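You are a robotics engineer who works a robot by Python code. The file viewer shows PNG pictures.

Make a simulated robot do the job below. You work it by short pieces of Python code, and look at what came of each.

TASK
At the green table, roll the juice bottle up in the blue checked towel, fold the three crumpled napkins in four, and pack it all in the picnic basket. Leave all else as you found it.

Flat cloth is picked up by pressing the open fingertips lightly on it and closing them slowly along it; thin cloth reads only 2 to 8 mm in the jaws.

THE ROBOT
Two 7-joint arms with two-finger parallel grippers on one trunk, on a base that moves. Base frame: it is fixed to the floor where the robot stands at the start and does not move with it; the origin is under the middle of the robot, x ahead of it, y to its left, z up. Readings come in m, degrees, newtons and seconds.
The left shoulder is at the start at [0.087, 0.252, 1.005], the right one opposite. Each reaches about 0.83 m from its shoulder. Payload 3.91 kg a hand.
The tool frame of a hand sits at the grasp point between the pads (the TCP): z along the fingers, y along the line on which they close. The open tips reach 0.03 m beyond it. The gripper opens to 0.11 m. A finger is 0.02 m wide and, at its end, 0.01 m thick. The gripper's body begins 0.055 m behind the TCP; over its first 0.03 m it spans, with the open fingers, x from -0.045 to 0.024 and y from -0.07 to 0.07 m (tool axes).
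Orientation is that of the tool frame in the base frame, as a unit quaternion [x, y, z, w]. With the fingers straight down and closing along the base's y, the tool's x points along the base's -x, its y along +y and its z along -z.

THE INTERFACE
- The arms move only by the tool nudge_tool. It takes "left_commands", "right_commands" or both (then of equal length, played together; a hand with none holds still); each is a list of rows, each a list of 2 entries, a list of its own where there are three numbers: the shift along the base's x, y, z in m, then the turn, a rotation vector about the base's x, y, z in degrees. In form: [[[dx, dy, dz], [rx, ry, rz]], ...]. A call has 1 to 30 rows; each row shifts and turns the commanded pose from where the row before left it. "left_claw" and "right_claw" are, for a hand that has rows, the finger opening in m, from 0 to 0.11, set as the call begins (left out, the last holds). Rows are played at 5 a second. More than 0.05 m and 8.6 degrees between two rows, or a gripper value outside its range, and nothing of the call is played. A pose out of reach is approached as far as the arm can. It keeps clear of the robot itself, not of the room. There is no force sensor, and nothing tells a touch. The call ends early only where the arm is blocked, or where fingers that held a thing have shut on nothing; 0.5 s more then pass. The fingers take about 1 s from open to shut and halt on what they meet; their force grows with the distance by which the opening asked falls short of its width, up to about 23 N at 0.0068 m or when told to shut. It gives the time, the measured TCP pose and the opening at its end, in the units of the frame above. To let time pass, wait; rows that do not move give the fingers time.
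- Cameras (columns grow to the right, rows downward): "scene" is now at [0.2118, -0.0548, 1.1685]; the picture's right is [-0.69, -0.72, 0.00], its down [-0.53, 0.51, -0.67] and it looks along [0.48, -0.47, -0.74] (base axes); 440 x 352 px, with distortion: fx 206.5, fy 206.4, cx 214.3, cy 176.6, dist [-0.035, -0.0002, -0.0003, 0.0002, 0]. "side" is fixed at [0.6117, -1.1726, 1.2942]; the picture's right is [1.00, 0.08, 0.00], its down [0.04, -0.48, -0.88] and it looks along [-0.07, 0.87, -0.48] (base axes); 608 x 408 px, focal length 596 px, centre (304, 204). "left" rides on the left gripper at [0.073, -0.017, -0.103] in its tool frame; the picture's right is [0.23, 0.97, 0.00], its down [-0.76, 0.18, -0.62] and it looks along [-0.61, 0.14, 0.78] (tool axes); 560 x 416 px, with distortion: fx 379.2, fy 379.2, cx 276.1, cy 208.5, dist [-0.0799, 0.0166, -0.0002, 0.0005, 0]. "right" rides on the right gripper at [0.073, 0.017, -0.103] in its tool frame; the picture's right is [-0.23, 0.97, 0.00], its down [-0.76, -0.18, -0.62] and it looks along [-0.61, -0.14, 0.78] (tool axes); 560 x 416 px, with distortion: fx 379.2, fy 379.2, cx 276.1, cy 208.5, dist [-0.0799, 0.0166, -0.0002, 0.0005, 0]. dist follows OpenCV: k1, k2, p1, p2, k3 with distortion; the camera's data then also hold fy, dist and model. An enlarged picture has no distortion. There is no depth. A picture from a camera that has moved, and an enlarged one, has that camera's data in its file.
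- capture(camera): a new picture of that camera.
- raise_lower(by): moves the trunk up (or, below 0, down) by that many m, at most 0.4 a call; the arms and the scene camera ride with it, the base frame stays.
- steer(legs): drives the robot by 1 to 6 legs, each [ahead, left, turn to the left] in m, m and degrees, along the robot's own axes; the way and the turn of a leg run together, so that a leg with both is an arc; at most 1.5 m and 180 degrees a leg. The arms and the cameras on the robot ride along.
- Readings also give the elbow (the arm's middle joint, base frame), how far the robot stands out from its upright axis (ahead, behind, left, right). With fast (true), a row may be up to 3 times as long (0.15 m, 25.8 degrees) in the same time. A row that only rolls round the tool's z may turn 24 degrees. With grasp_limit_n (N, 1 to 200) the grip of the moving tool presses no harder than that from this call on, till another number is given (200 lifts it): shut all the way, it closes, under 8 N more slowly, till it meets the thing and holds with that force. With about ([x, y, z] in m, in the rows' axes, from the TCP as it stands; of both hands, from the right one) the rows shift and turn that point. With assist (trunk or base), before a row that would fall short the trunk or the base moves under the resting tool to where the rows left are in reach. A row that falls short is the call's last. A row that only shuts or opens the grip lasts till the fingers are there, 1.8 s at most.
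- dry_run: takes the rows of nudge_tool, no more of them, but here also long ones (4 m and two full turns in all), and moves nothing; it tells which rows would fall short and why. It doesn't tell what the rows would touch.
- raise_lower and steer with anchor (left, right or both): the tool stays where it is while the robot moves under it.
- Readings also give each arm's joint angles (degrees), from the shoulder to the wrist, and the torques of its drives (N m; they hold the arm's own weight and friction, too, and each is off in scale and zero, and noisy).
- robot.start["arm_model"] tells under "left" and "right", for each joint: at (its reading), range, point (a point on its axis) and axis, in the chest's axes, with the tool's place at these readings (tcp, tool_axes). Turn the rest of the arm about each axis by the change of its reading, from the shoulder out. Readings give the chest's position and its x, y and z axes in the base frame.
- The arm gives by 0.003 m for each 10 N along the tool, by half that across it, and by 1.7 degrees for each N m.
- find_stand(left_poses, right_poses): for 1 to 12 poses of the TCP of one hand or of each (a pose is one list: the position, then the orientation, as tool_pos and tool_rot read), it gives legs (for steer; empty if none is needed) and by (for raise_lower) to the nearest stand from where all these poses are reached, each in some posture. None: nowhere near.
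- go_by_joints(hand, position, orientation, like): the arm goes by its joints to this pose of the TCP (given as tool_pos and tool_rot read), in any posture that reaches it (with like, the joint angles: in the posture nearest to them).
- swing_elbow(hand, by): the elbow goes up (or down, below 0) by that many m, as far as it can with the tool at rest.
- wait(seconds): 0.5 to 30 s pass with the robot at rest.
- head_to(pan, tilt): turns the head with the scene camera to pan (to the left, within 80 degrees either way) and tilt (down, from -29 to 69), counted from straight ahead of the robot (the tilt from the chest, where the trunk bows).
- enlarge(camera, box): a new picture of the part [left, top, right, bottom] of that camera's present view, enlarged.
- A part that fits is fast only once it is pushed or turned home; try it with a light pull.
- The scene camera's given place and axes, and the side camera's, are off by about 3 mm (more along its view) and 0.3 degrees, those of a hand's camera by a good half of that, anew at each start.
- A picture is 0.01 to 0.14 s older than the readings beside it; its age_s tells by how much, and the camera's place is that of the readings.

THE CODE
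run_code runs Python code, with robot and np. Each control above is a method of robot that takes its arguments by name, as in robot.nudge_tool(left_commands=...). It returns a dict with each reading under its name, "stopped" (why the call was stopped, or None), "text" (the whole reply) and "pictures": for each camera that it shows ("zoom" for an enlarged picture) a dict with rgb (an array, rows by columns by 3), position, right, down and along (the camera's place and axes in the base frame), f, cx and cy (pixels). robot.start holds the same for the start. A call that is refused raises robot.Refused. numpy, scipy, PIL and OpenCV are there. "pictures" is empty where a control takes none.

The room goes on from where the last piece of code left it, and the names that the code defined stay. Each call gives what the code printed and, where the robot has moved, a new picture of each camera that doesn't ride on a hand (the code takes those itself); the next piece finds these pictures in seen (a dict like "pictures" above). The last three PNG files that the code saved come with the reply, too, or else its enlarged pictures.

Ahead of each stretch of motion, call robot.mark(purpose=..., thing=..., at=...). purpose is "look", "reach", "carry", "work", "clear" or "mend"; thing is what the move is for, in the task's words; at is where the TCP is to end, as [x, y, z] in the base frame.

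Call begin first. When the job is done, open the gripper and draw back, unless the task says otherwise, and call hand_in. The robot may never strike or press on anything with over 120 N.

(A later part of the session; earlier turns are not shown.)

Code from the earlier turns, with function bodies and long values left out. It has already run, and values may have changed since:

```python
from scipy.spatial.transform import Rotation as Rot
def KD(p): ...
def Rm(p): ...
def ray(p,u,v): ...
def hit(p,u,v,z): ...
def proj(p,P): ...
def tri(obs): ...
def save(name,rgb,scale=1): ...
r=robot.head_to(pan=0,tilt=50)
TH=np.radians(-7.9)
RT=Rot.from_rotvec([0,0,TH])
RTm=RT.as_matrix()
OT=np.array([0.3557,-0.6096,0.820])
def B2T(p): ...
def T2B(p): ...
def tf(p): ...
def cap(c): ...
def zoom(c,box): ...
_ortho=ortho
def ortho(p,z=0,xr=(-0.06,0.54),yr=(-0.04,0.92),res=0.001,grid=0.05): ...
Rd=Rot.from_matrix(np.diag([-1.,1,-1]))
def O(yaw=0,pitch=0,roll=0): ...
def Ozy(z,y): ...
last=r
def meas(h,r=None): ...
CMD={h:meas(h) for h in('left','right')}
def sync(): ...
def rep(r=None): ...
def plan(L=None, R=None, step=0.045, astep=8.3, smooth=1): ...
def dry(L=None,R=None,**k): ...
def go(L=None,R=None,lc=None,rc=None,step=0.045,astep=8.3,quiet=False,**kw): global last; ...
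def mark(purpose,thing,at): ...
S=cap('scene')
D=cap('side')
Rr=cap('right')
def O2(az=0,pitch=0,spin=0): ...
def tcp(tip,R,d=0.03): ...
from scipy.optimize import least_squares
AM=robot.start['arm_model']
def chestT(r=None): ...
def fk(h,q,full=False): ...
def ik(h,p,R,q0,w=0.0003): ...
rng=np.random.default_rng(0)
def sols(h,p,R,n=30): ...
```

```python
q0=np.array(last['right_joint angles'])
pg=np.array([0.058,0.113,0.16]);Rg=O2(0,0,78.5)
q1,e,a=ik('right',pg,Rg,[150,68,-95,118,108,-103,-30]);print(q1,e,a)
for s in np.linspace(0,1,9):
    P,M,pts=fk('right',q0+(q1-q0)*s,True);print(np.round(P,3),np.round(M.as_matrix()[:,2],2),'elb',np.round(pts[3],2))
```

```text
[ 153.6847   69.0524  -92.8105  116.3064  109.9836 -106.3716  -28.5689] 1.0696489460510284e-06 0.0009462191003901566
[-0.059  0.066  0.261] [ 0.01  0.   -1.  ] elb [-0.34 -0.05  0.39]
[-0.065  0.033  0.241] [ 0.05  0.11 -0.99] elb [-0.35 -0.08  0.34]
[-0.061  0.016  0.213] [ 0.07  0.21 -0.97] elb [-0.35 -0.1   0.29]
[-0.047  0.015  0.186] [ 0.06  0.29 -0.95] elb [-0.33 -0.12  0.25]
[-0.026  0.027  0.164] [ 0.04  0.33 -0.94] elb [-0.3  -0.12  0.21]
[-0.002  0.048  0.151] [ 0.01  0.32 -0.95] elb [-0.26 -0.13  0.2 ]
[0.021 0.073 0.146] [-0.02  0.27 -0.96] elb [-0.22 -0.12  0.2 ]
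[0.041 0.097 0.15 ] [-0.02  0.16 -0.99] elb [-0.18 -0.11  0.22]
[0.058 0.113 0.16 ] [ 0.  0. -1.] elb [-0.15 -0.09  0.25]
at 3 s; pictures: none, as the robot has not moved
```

```python
def gj(h,p,R,like):
    global last
    last=robot.go_by_joints(hand=h,position=[float(x) for x in T2B(p)],orientation=[float(x) for x in (RT*R).as_quat()],like=[float(x) for x in like])
    CMD[h]=(np.array(p,float),R); rep()
mark('reach','juice bottle',(0.06,0.113,0.046))
gj('right',pg,Rg,q1)
Rr=cap('right');save('a.png',Rr['rgb'],1.5);save('o3.png',ortho(Rr,z=0.051,xr=(-0.05,0.25),yr=(-0.05,0.35),res=0.0005))
```

```text
t 7.5 stopped: None
left p [0.0986 0.4195 0.2518] err [ 0.  -0.2 -0.1] aerr 0.0 w 0.1099 z [ 0. -0. -1.] y [ 0.01  1.   -0.  ]
   q [157.6, 3.5, -87.3, 75.3, -59.6, 101.5, -104.6] tq [16.34, 4.46, 6.68, -2.48, -0.23, -0.24, 0.23] elb [-0.    0.7   0.36]
right p [0.0582 0.1127 0.1603] err [ 0.2 -0.3  0.3] aerr 0.2 w 0.1099 z [-0. -0. -1.] y [-0.98  0.2   0.  ]
   q [149.6, 68.9, -88.0, 116.1, 109.4, -108.0, -27.8] tq [10.64, -4.4, 7.62, -2.33, 0.0, -0.11, 0.04] elb [-0.15 -0.09  0.25]
at 7 s; pictures: scene, side, a.png, o3.png
```

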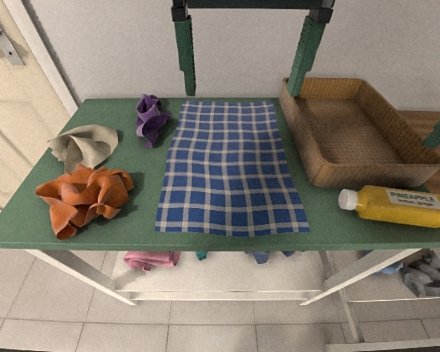

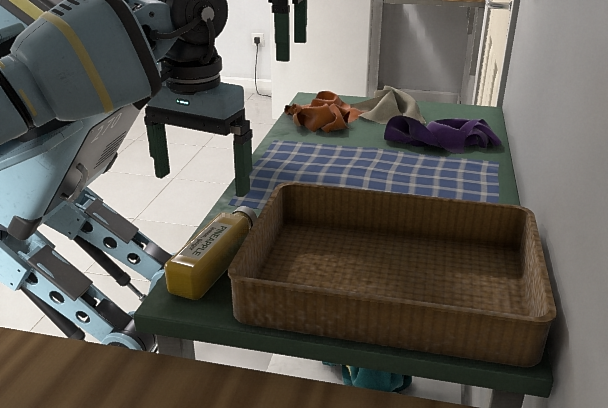

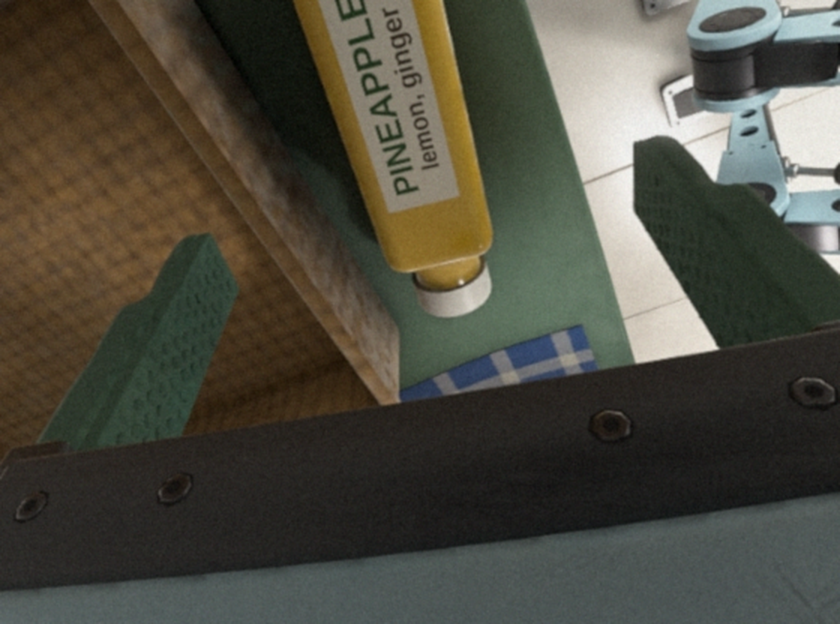

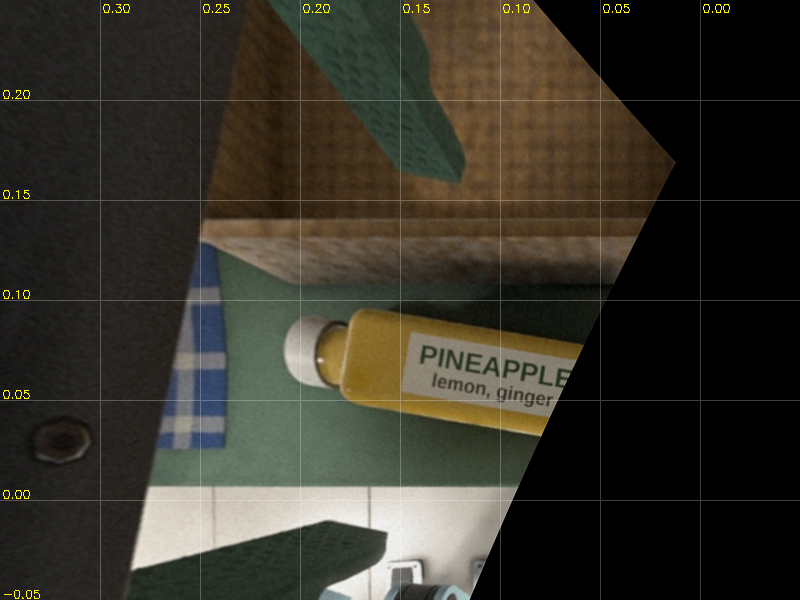

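```python
mark('reach','juice bottle',(0.0615,0.110,0.044))
go(R=[((0.0615,0.110,0.112),O2(0,0,80.5)),((0.0615,0.110,0.044),None)],L=[((0.12,0.46,0.25),O2(0,0,30)),((0.14,0.50,0.25),O2(0,0,54))],rc=0.07,lc=0.05,step=[0.012,0.025],quiet=True)
go(R=[None],rc=0.0,grasp_limit_n=14)
```

```text
1 rows
t 10.7 stopped: None
left p [0.1397 0.4998 0.2497] err [-0.3 -0.2 -0.3] aerr 0.1 w 0.0499 z [ 0.  0. -1.] y [-0.81  0.59 -0.  ]
   q [161.1, 13.5, -97.0, 77.7, -56.5, 99.1, -61.3] tq [17.18, 2.65, 6.79, -2.39, -0.19, -0.21, 0.12] elb [-0.01  0.76  0.38]
right p [0.0612 0.1096 0.044 ] err [-0.3 -0.4  0. ] aerr 0.2 w 0.0492 z [ 0.  0. -1.] y [-0.99  0.17  0.  ]
   q [135.9, 73.7, -92.7, 122.7, 96.5, -94.5, -31.3] tq [9.92, -2.54, 7.76, -1.81, -0.05, 0.0, 0.05] elb [-0.16 -0.1   0.21]
at 11 s; pictures: scene, side
```

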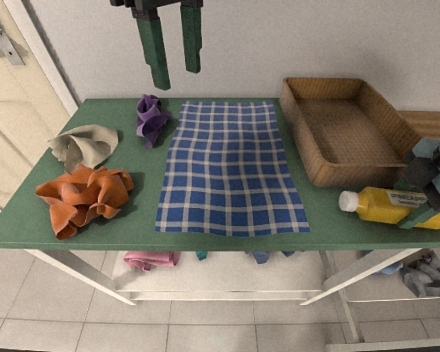

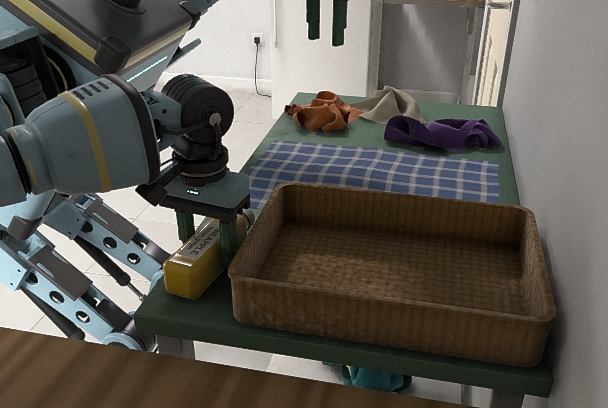

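```python
mark('carry','juice bottle',(0.29,0.416,0.0465))
Rv=O2(0,0,90)
go(R=[((0.060,0.118,0.09),None),((0.07,0.17,0.13),O2(0,0,83)),((0.16,0.34,0.13),O2(0,0,88)),((0.27,0.41,0.095),Rv),((0.29,0.416,0.065),None),((0.29,0.416,0.0465),None)],
   L=[((0.15,0.53,0.245),O2(0,2,70)),((0.17,0.56,0.24),O2(-2,5,90)),((0.24,0.61,0.21),O2(-8,20,130)),((0.30,0.62,0.18),O2(-12,32,160)),((0.32,0.62,0.17),O2(-14,36,170)),((0.335,0.615,0.16),O2(-15,40,180))],
   step=[0.03,0.04,0.045,0.04,0.02,0.01])
S=cap('scene');save('o1.png',ortho(S))
Lc=cap('left');save('l.png',Lc['rgb'],1.5)
```

```text
18 rows
t 14.9 stopped: None
left p [0.335  0.6152 0.1593] err [ 0.   0.2 -0.7] aerr 0.2 w 0.0499 z [ 0.62 -0.16 -0.77] y [-0.26 -0.97 -0.  ]
   q [143.1, 32.4, -96.4, 83.7, -100.8, 63.2, 41.1] tq [20.78, 0.68, 8.3, -0.19, -0.6, -0.59, 0.05] elb [0.   0.87 0.27]
right p [0.2899 0.4161 0.0459] err [-0.1  0.1 -0.6] aerr 0.3 w 0.0492 z [ 0. -0. -1.] y [-1. -0. -0.]
   q [132.1, 2.7, -93.9, 47.2, 97.1, -92.0, -45.6] tq [23.52, 0.08, 7.11, -1.77, 0.08, -0.06, 0.09] elb [0.05 0.22 0.22]
at 15 s; pictures: scene, side, o1.png, l.png
```

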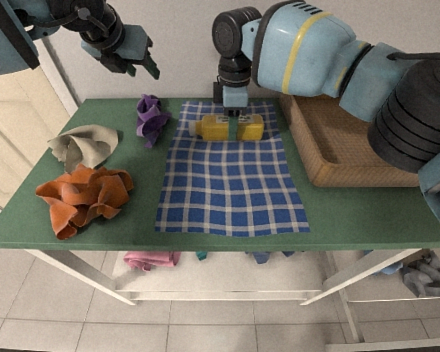

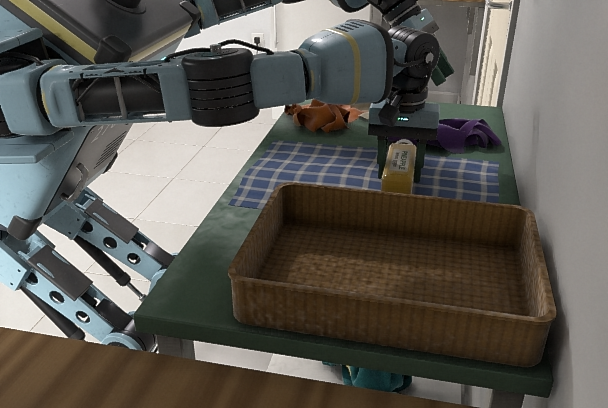

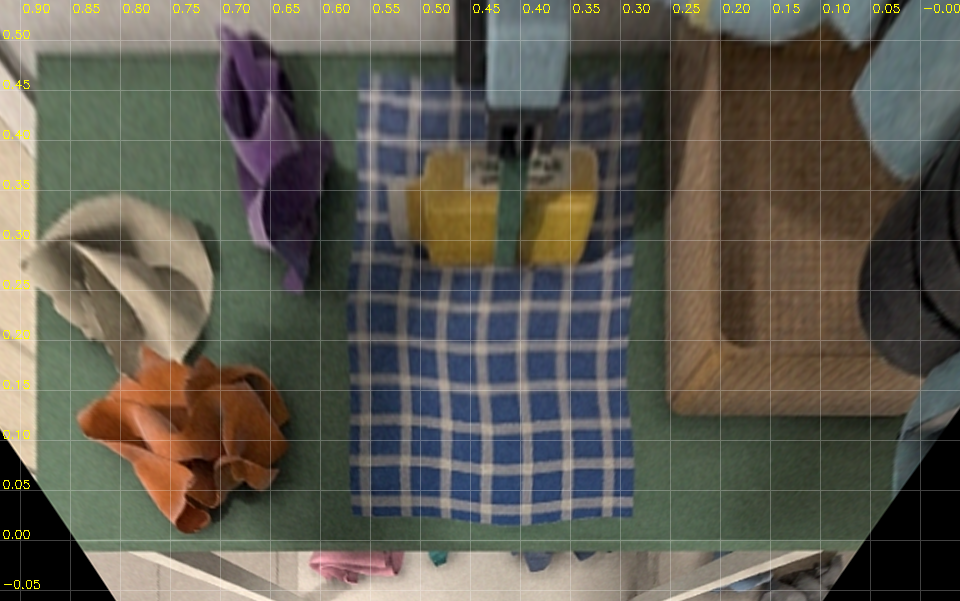

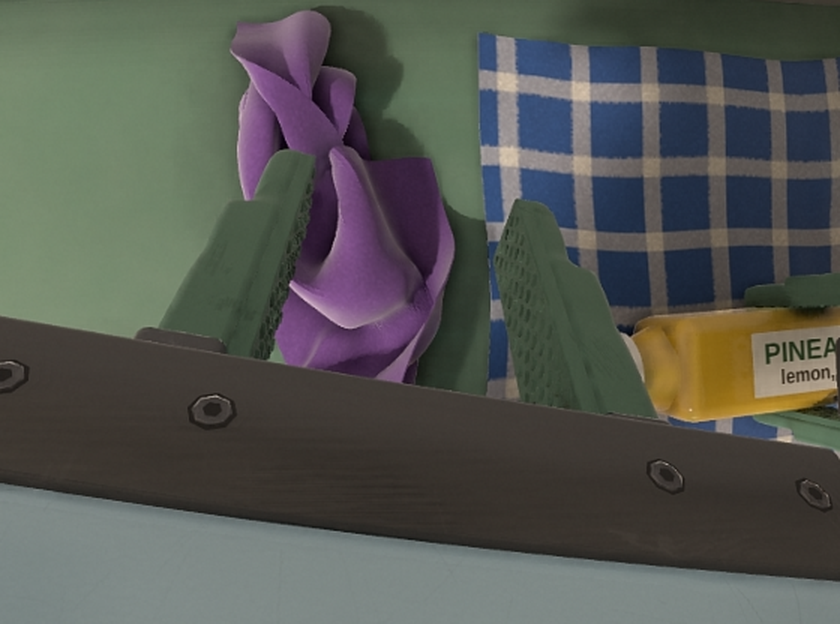

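```python
RL=O2(-15,40,180);RR=O2(10,40,180)
mark('clear','juice bottle',(0.295,0.41,0.11))
go(R=[None,((0.29,0.416,0.07),None),((0.295,0.41,0.11),None)],rc=0.075,step=0.025,quiet=True)
mark('reach','blue checked towel',tcp((0.458,0.345,0.004),RR))
Lp=[((0.37,0.59,0.14),None),((0.41,0.545,0.10),None),(tcp((0.456,0.518,0.04),RL),None),(tcp((0.458,0.516,0.016),RL),None)]
Rp=[((0.33,0.38,0.135),O2(4,15,125)),((0.40,0.345,0.10),O2(9,36,172)),(tcp((0.454,0.343,0.04),RR),RR),(tcp((0.455,0.345,0.016),RR),None)]
dry(L=Lp,R=Rp)
```

```text
every row is in reach
at 17 s; pictures: scene, side
```

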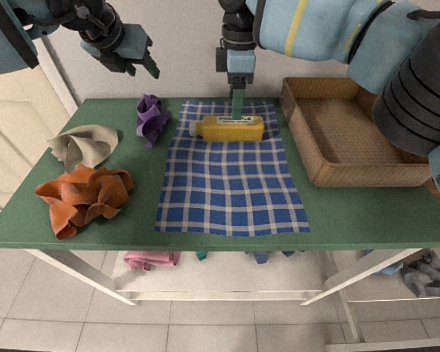

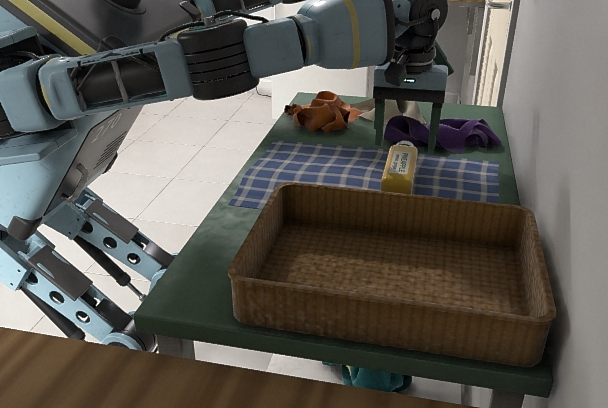

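```python
RR=O2(6,40,180)
Lp=[((0.37,0.59,0.14),None),((0.41,0.55,0.10),None),(tcp((0.456,0.522,0.04),RL),None),(tcp((0.458,0.52,0.016),RL),None)]
Rp=[((0.33,0.39,0.135),O2(3,15,125)),((0.40,0.365,0.10),O2(6,36,172)),(tcp((0.454,0.36,0.04),RR),RR),(tcp((0.456,0.36,0.016),RR),None)]
go(L=Lp,R=Rp,lc=0.04,rc=0.04,step=[0.04,0.04,0.025,0.012])
Lc=cap('left');save('l.png',Lc['rgb'],1.5);Rc=cap('right');save('r.png',Rc['rgb'],1.5)
z=zoom('side',[400,110,560,220]);save('z.png',z['rgb'],1.3)
```

```text
18 rows
t 20.8 stopped: None
left p [0.4393 0.5257 0.0392] err [-0.1  0.7  0.2] aerr 0.3 w 0.0398 z [ 0.62 -0.17 -0.77] y [-0.26 -0.97  0.  ]
   q [127.2, 4.4, -95.5, 39.3, -100.8, 50.7, 25.9] tq [22.85, 0.87, 5.32, -0.32, -0.33, -0.75, 0.18] elb [0.05 0.71 0.19]
right p [0.4367 0.3578 0.0389] err [-0.2 -0.2 -0.1] aerr 0.2 w 0.0403 z [ 0.64  0.07 -0.77] y [ 0.1  -0.99  0.  ]
   q [128.9, 8.8, -99.1, 46.0, 74.0, -53.0, -140.4] tq [22.82, -0.41, 6.31, -2.32, -0.27, 0.43, 0.03] elb [0.05 0.19 0.2 ]
at 21 s; pictures: scene, side, l.png, r.png, z.png
```

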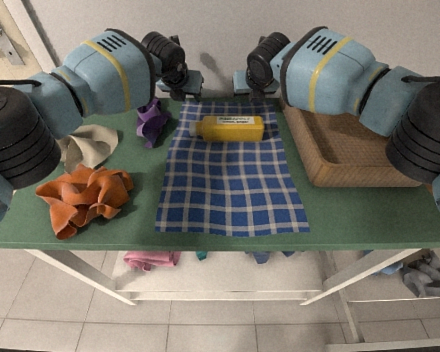

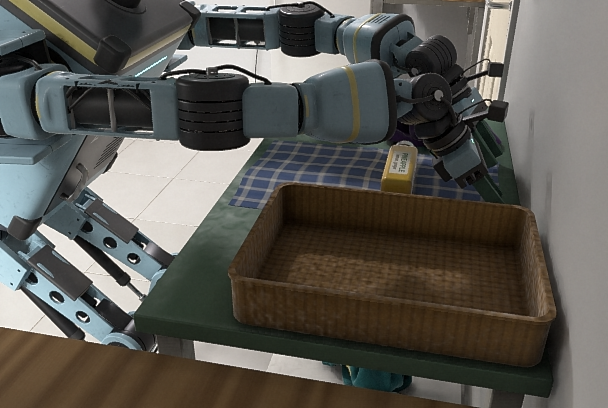

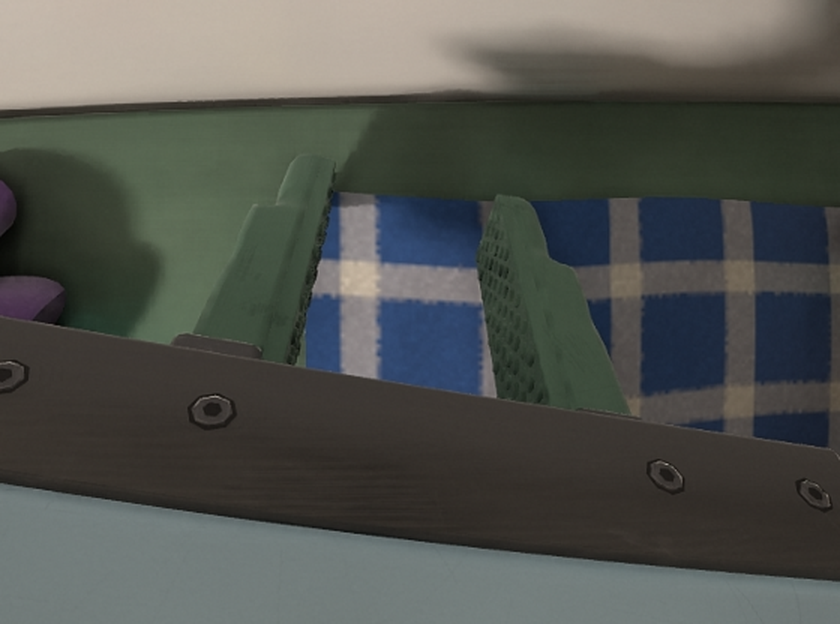

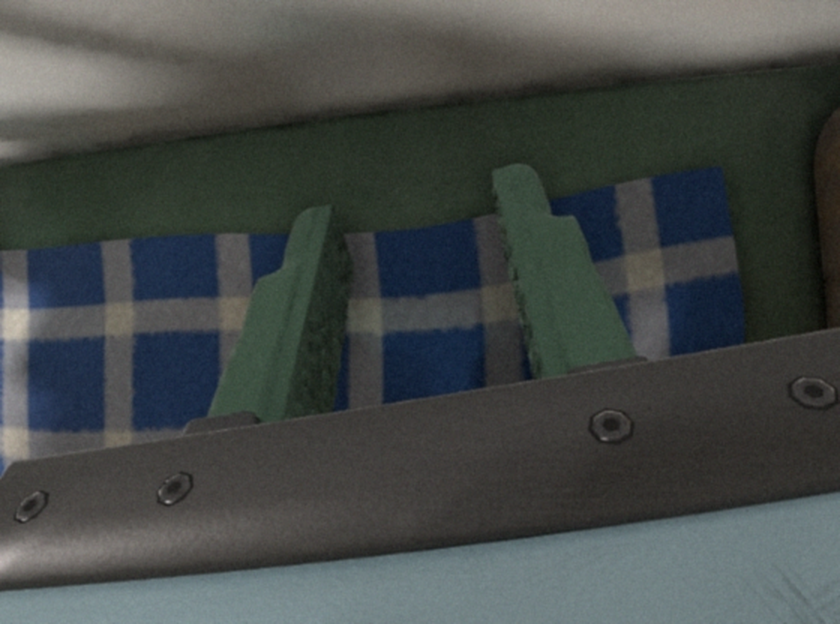

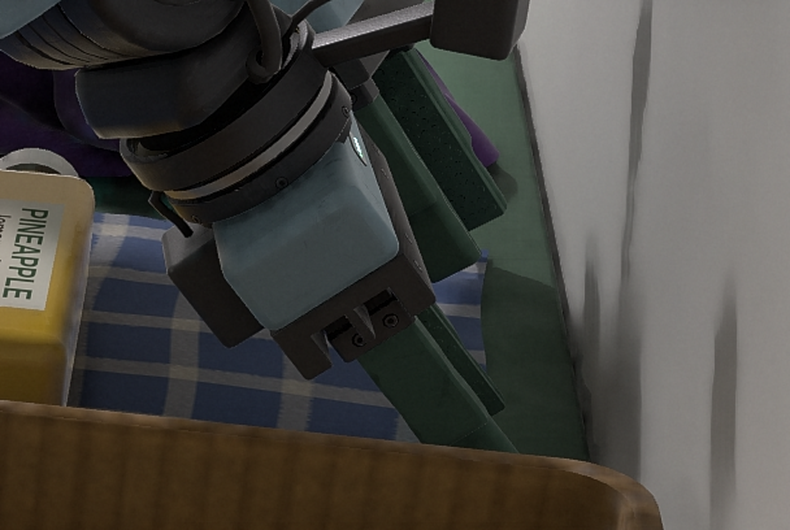

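```python
for z in(0,0.003,0.006):
    print(z,'Rcorner',hit(Rc,722/1.5,167/1.5,z),'Redge',hit(Rc,420/1.5,225/1.5,z),'Ledge',hit(Lc,410/1.5,197/1.5,z),'Lx',hit(Lc,359/1.5,280/1.5,z),hit(Lc,739/1.5,290/1.5,z),'Rx',hit(Rc,643/1.5,267/1.5,z),hit(Rc,119/1.5,319/1.5,z),hit(Rc,14/1.5,322/1.5,z))
kw=dict(xr=(0.38,0.52),yr=(0.25,0.62),res=0.0004,grid=0.02)
save('o.png',np.vstack([ortho(Lc,z=0.003,**kw),ortho(Rc,z=0.003,**kw)]))
```

```text
0 Rcorner [0.4651 0.275  0.    ] Redge [0.4564 0.3603 0.    ] Ledge [0.4671 0.5188 0.    ] Lx [0.4436 0.5358 0.    ] [0.4316 0.411  0.    ] Rx [0.4391 0.2988 0.    ] [0.436  0.4597 0.    ] [0.4378 0.5005 0.    ]
0.003 Rcorner [0.4644 0.2762 0.003 ] Redge [0.4559 0.36   0.003 ] Ledge [0.4665 0.5193 0.003 ] Lx [0.4435 0.536  0.003 ] [0.4316 0.4135 0.003 ] Rx [0.4388 0.2996 0.003 ] [0.4358 0.4575 0.003 ] [0.4376 0.4975 0.003 ]
0.006 Rcorner [0.4637 0.2774 0.006 ] Redge [0.4553 0.3596 0.006 ] Ledge [0.4659 0.5198 0.006 ] Lx [0.4433 0.5361 0.006 ] [0.4316 0.4159 0.006 ] Rx [0.4386 0.3003 0.006 ] [0.4357 0.4553 0.006 ] [0.4374 0.4946 0.006 ]
at 21 s; pictures: o.png
```

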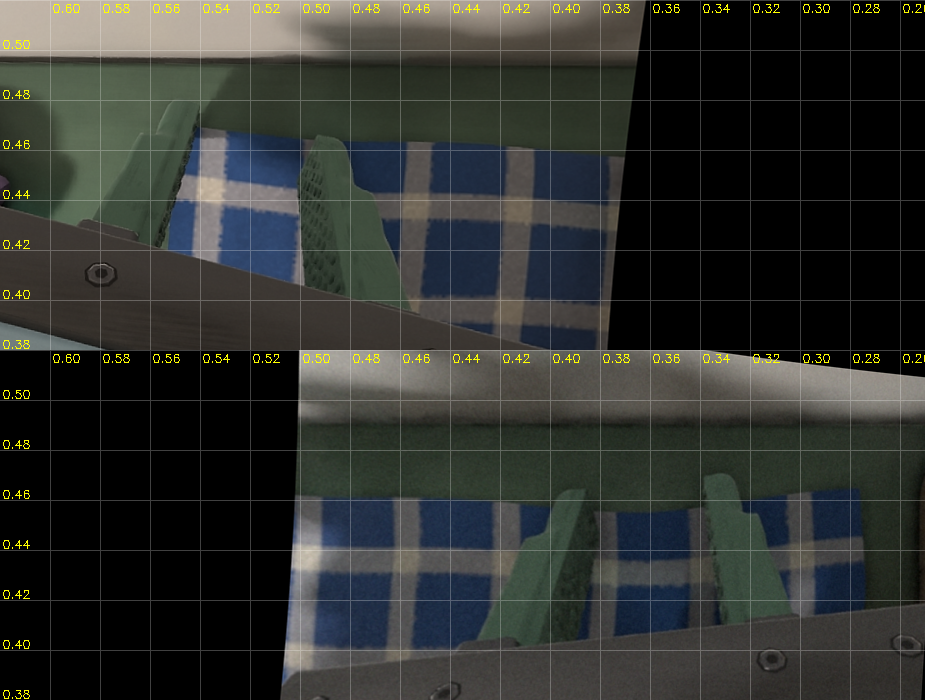

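```python
go(L=[(tcp((0.457,0.52,0.006),RL),None)],R=[(tcp((0.448,0.36,0.006),RR),None)],step=0.006)
z=zoom('side',[440,130,520,200]);save('z.png',z['rgb'],1.3)
Lc=cap('left');save('l.png',Lc['rgb'],1.5);Rc=cap('right');save('r.png',Rc['rgb'],1.5)
```

```text
3 rows
t 21.8 stopped: None
left p [0.4386 0.5254 0.0308] err [0.2 0.4 1.8] aerr 0.3 w 0.0398 z [ 0.62 -0.17 -0.76] y [-0.26 -0.97  0.  ]
   q [126.5, 4.6, -95.9, 39.8, -101.4, 49.9, 26.6] tq [20.65, 0.22, 4.45, 1.0, -0.33, -0.47, 0.24] elb [0.05 0.71 0.19]
right p [0.4295 0.358  0.0312] err [0.6 0.  2.2] aerr 0.3 w 0.0403 z [ 0.64  0.07 -0.76] y [ 0.1  -0.99  0.  ]
   q [128.6, 10.6, -99.9, 50.2, 71.9, -52.6, -137.0] tq [20.44, 0.36, 5.05, -1.24, -0.07, -0.05, 0.09] elb [0.05 0.18 0.2 ]
at 22 s; pictures: scene, side, z.png, l.png, r.png
```

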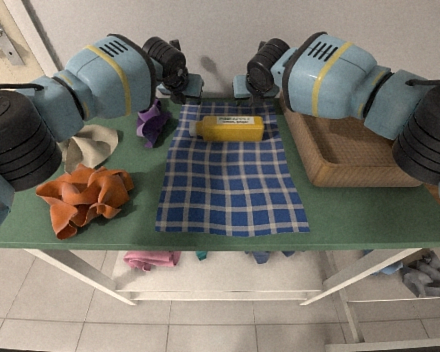

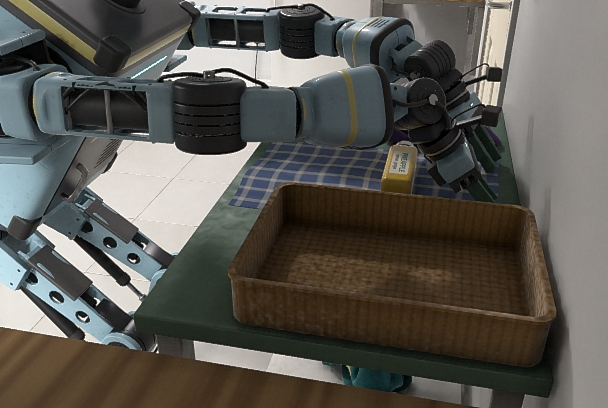

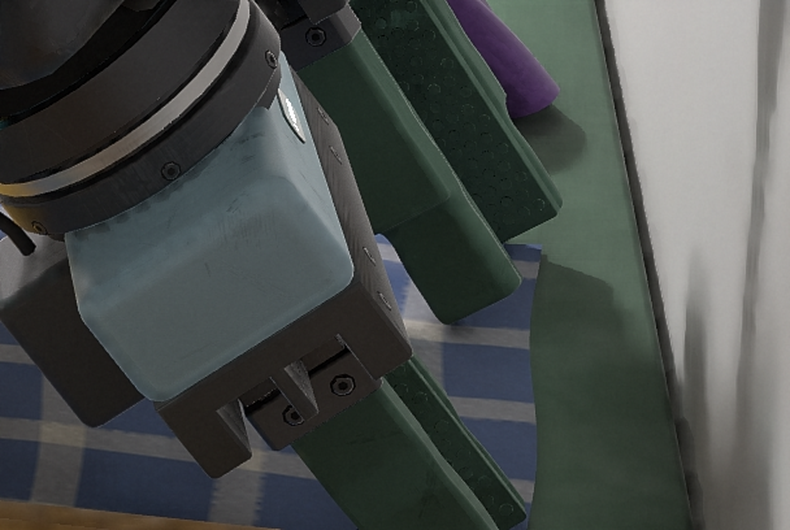

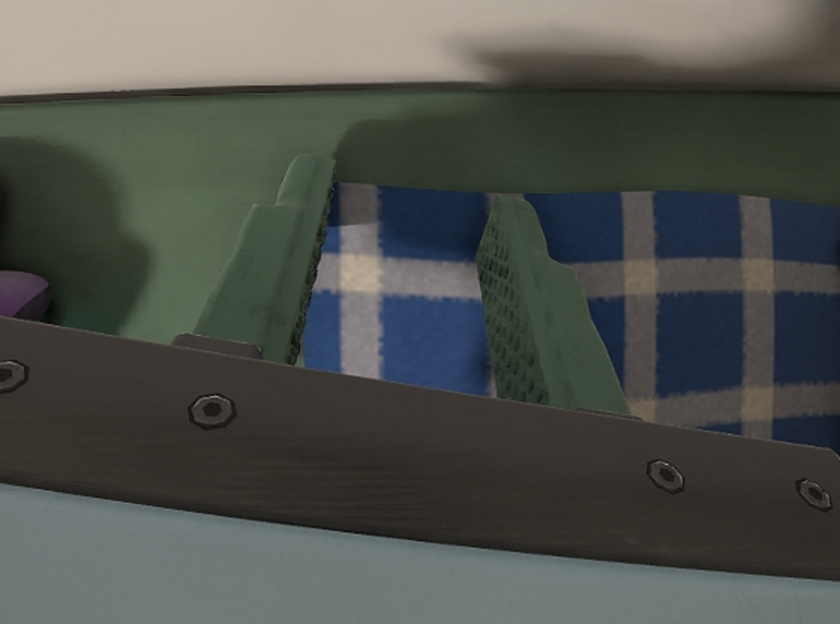

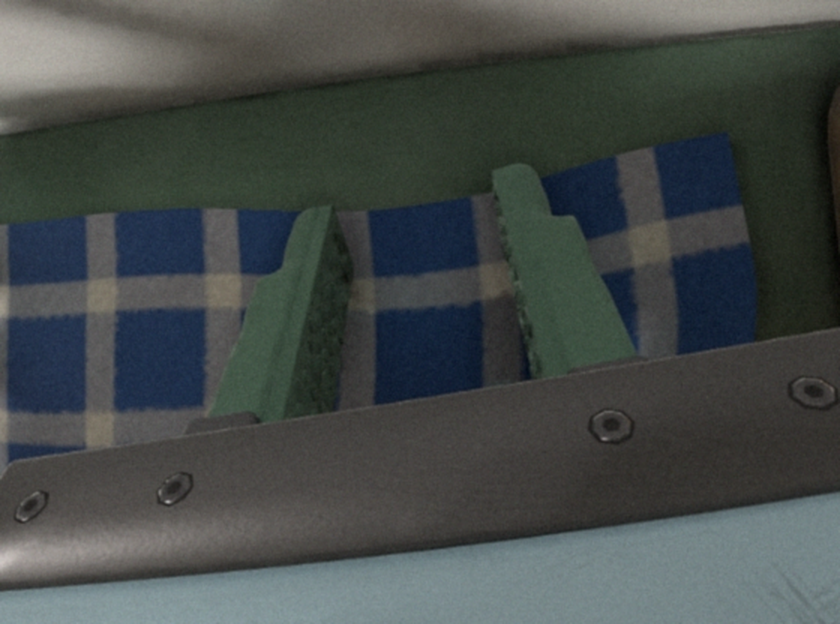

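```python
mark('work','blue checked towel',CMD['right'][0])
go(L=[None],R=[None],lc=0.0,rc=0.0,grasp_limit_n=7.5)
z=zoom('side',[440,130,520,200]);save('z.png',z['rgb'],1.3)
Lc=cap('left');save('l.png',Lc['rgb'],1.5);Rc=cap('right');save('r.png',Rc['rgb'],1.5)
```

```text
1 rows
t 24.9 stopped: None
left p [0.4376 0.5224 0.0326] err [-0.8 -2.6  3.6] aerr 0.5 w 0.003 z [ 0.62 -0.17 -0.76] y [-0.26 -0.96  0.01]
   q [126.6, 4.4, -95.7, 39.7, -101.2, 49.9, 26.3] tq [20.21, 3.53, 3.61, -1.81, -0.77, 0.32, 0.12] elb [0.05 0.71 0.19]
right p [0.4279 0.3604 0.0314] err [-0.9  2.5  2.4] aerr 0.6 w 0.003 z [ 0.64  0.07 -0.76] y [ 0.11 -0.99 -0.  ]
   q [129.3, 10.5, -101.4, 50.5, 73.4, -51.7, -136.7] tq [19.6, 3.3, 4.62, -3.37, -0.47, -0.62, 0.03] elb [0.05 0.18 0.2 ]
at 25 s; pictures: scene, side, z.png, l.png, r.png
```

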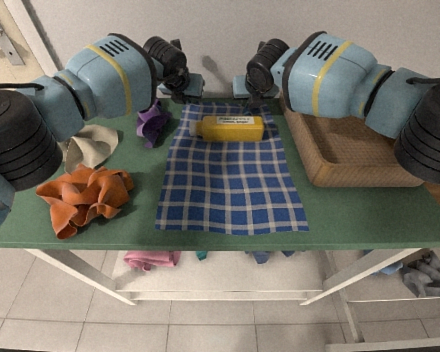

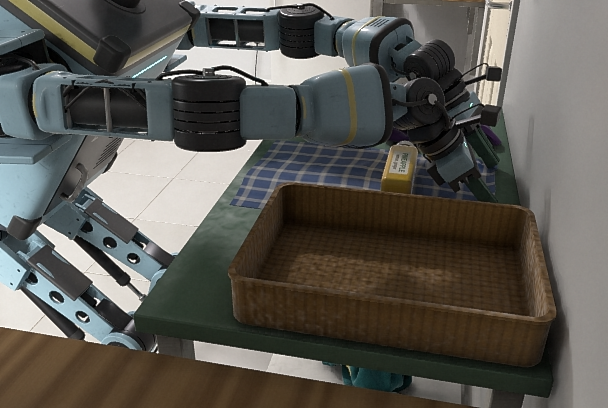

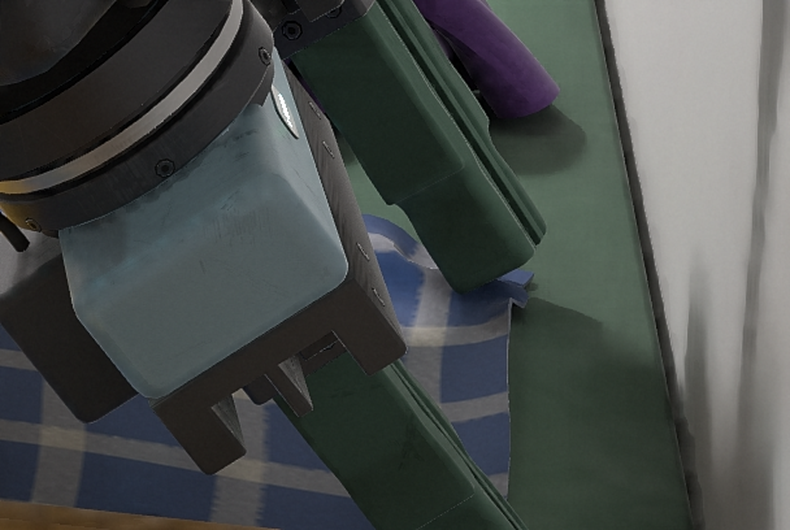

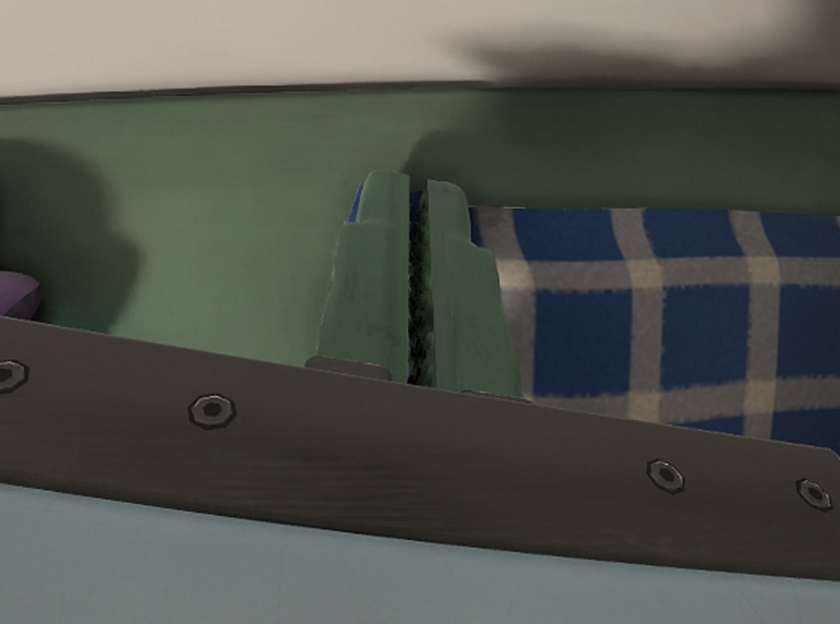

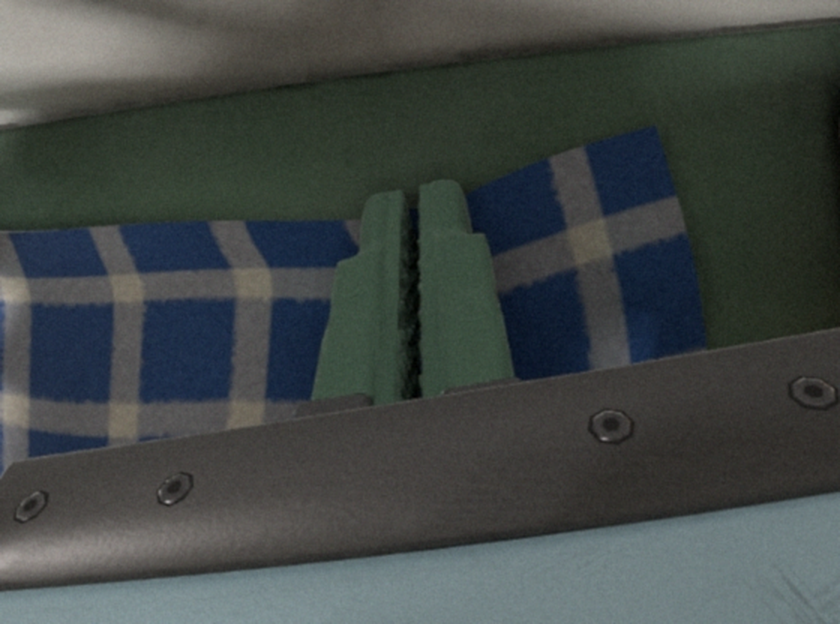

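```python
def pp(p,R,xo=0.008):
    M=R.as_matrix(); return np.array(p,float)-0.029*M[:,2]+xo*M[:,0]
def arc(h,v,az,du):
    pts=[(0.434,0.022,40),(0.42,0.05,38),(0.385,0.09,34),(0.335,0.117,29),(0.285,0.108,24),(0.252,0.08,20),(0.243,0.05,20),(0.245,0.034,20)]
    out=[]
    for i,(u,z,pi) in enumerate(pts):
        R=O2(az,pi,180); w=1-i/7
        out.append((pp((u+du*w,v,z),R),R))
    return out
Lp=arc('left',0.511,-15,0.008);Rp=arc('right',0.368,6,0)
mark('work','blue checked towel',Rp[-1][0])
go(L=Lp,R=Rp,lc=0.0,rc=0.0,grasp_limit_n=20,step=0.02)
z=zoom('side',[310,110,470,220]);save('z.png',z['rgb'],1.3)
z=zoom('scene',[150,70,310,200]);save('z2.png',z['rgb'],2)
Rc=cap('right');save('r.png',Rc['rgb'],1.5)
```

```text
19 rows
t 29.9 stopped: None
left p [0.2426 0.5121 0.064 ] err [-0.1  0.5  0. ] aerr 0.4 w 0.0014 z [ 0.33 -0.09 -0.94] y [-0.26 -0.97  0.01]
   q [137.8, 20.3, -97.9, 87.9, -93.9, 74.7, 54.0] tq [19.12, 0.74, 7.44, -0.55, -0.53, -0.41, 0.05] elb [0.03 0.8  0.25]
right p [0.2413 0.3689 0.0834] err [-1.3  1.1 19.4] aerr 1.6 w 0.0018 z [ 0.37  0.04 -0.93] y [ 0.1  -0.99 -0.  ]
   q [141.0, 25.1, -99.1, 92.3, 85.2, -76.8, -117.5] tq [0.81, -2.31, -3.44, 0.26, 1.98, -0.58, 0.07] elb [0.02 0.09 0.27]
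at 30 s; pictures: scene, side, z.png, z2.png, r.png
```

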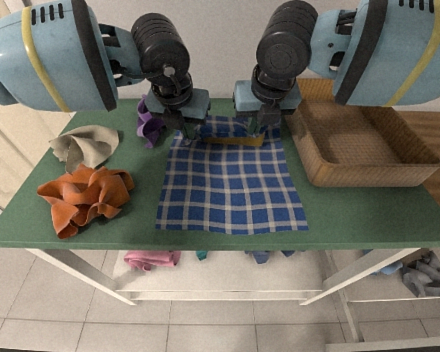

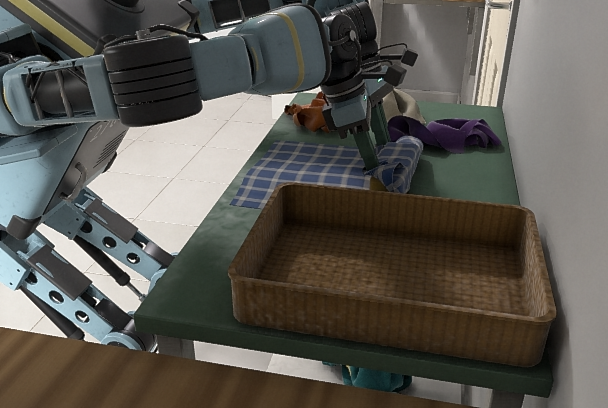

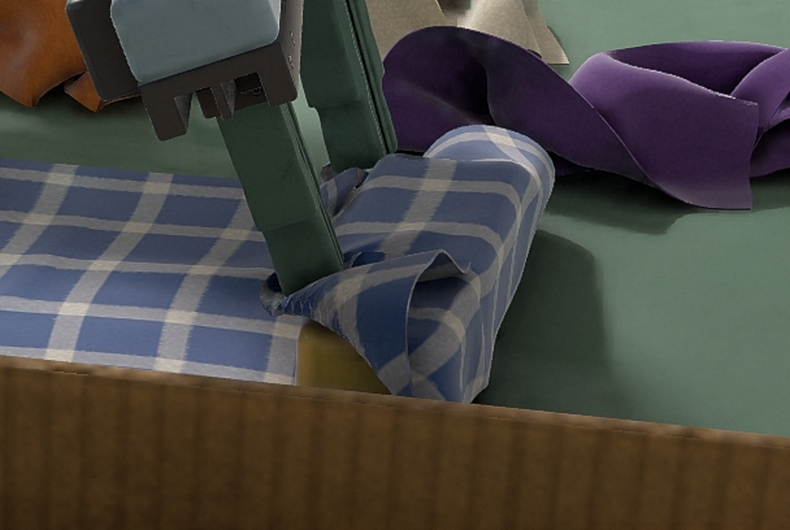

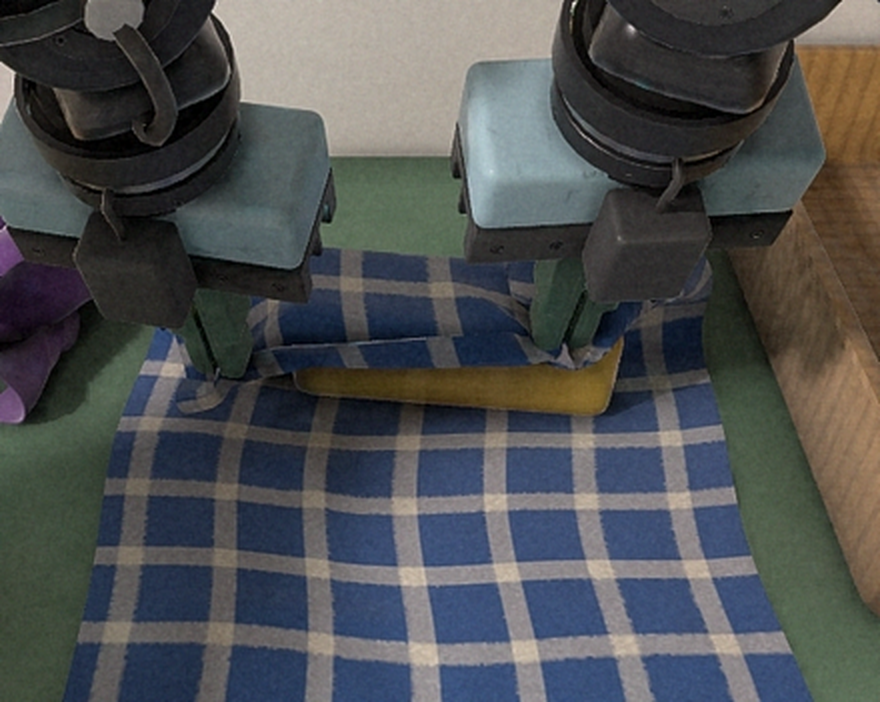

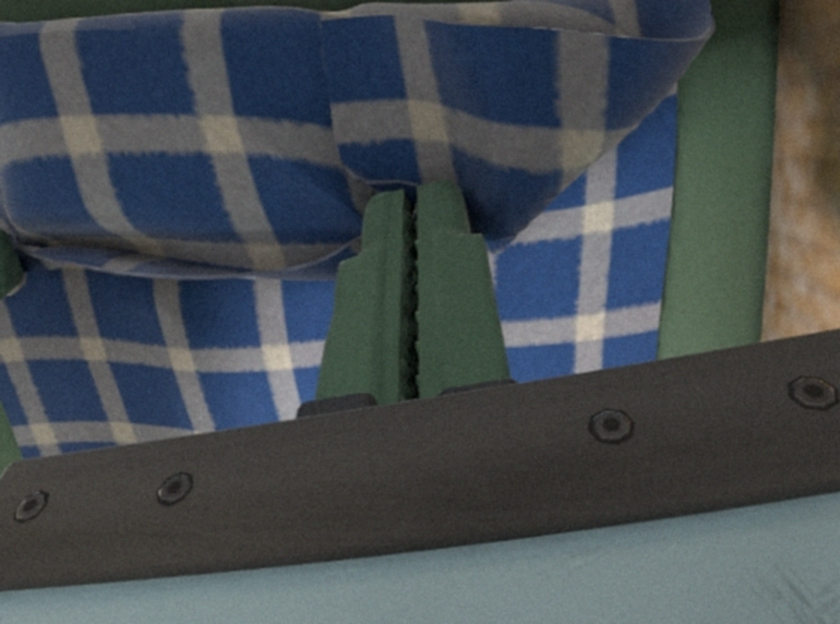

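```python
Z=z
for u,v in[(300,393),(606,415)]: print(hit(Z,u/2,v/2,0.005))
mark('mend','blue checked towel',CMD['right'][0]+[0,0,0.023])
go(R=[(CMD['right'][0]+[0,0,0.023],None)],step=0.012)
z=zoom('side',[330,120,450,200]);save('z.png',z['rgb'],1.3)
Z=zoom('scene',[160,90,300,200]);save('z2.png',Z['rgb'],2)
Lc=cap('left');save('l.png',Lc['rgb'],1.5)
```

```text
[0.261 0.486 0.005]
[0.2456 0.3432 0.005 ]
2 rows
t 30.8 stopped: None
left p [0.2447 0.5117 0.0635] err [ 2.   0.1 -0.5] aerr 0.4 w 0.0014 z [ 0.32 -0.09 -0.94] y [-0.26 -0.97  0.  ]
   q [137.9, 20.3, -97.8, 87.9, -93.8, 74.8, 54.0] tq [19.44, 1.6, 7.86, -0.3, -0.56, -0.3, 0.15] elb [0.03 0.8  0.25]
right p [0.2419 0.3679 0.0866] err [-0.7  0.2 -0.4] aerr 0.1 w 0.0018 z [ 0.34  0.04 -0.94] y [ 0.11 -0.99  0.  ]
   q [141.2, 24.9, -98.3, 91.2, 86.9, -78.3, -118.9] tq [18.1, -0.23, 8.15, -2.3, -0.22, -0.13, 0.09] elb [0.02 0.09 0.27]
at 31 s; pictures: scene, side, z.png, z2.png, l.png
```

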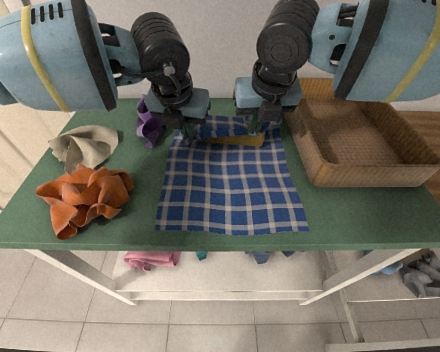

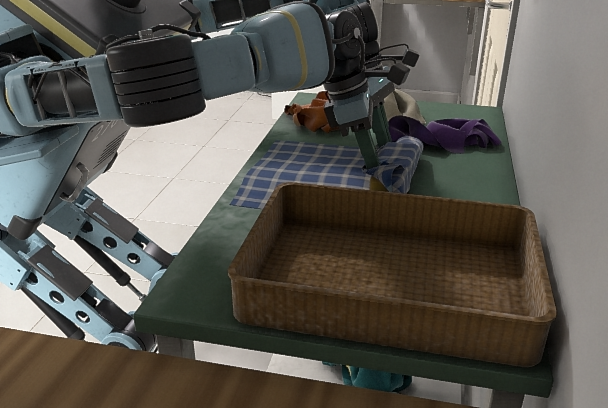

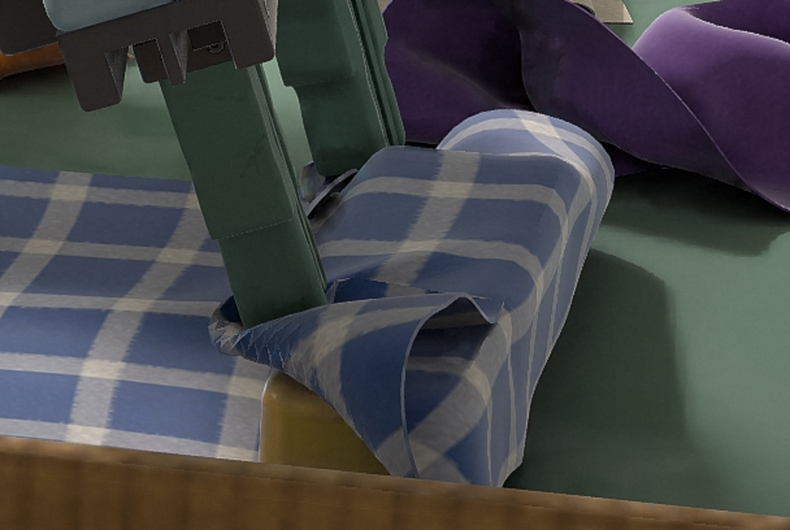

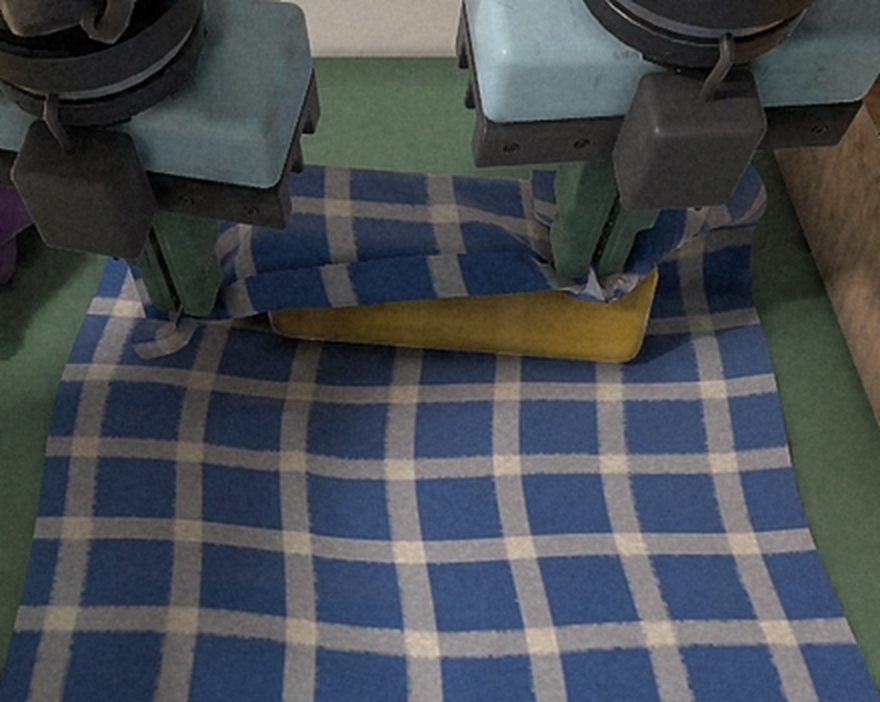

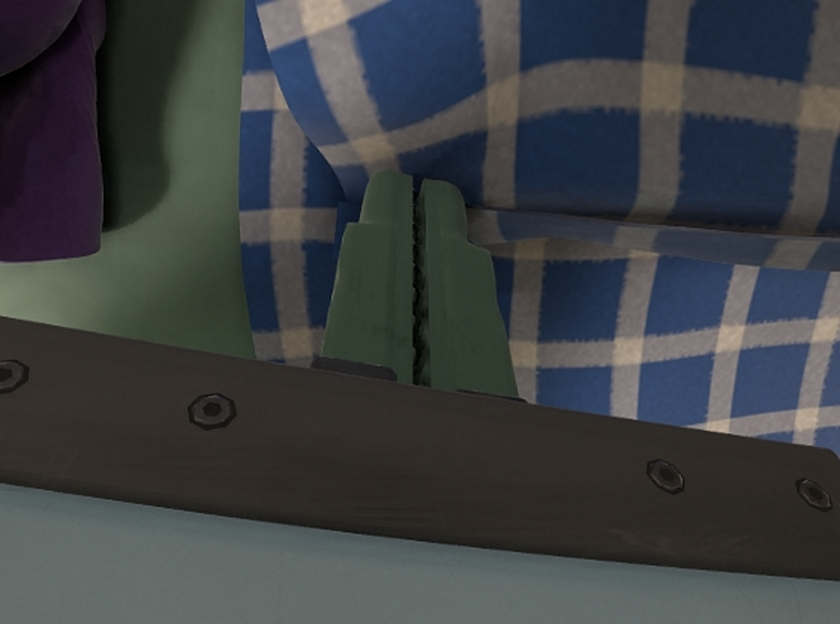

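```python
RL=O2(-15,12,180);RR=O2(6,12,180)
mark('work','blue checked towel',pp((0.19,0.368,0.05),RR))
go(L=[(pp((0.22,0.511,0.045),O2(-15,16,180)),O2(-15,16,180)),(pp((0.183,0.511,0.046),RL),RL)],R=[(pp((0.222,0.368,0.058),O2(6,16,180)),O2(6,16,180)),(pp((0.19,0.368,0.05),RR),RR)],step=0.012)
z=zoom('side',[310,120,450,210]);save('z.png',z['rgb'],1.3)
Z=zoom('scene',[150,90,310,220]);save('z2.png',Z['rgb'],2)
Rc=cap('right');save('r.png',Rc['rgb'],1.5)
```

```text
6 rows
t 33.1 stopped: None
left p [0.1849 0.5115 0.0756] err [ 0.1  0.9 -0.4] aerr 0.2 w 0.0014 z [ 0.2  -0.05 -0.98] y [-0.26 -0.97 -0.  ]
   q [141.1, 21.4, -97.2, 95.3, -85.7, 81.2, 58.6] tq [19.51, 1.58, 8.39, -0.51, -0.45, -0.25, 0.11] elb [0.03 0.81 0.27]
right p [0.1922 0.3678 0.08  ] err [ 0.4 -0.4 -0. ] aerr 0.2 w 0.0018 z [ 0.21  0.02 -0.98] y [ 0.11 -0.99 -0.  ]
   q [142.0, 26.5, -97.8, 97.1, 93.9, -82.6, -115.8] tq [17.29, -0.55, 8.23, -2.52, 0.0, -0.09, 0.06] elb [0.02 0.09 0.27]
at 33 s; pictures: scene, side, z.png, z2.png, r.png
```

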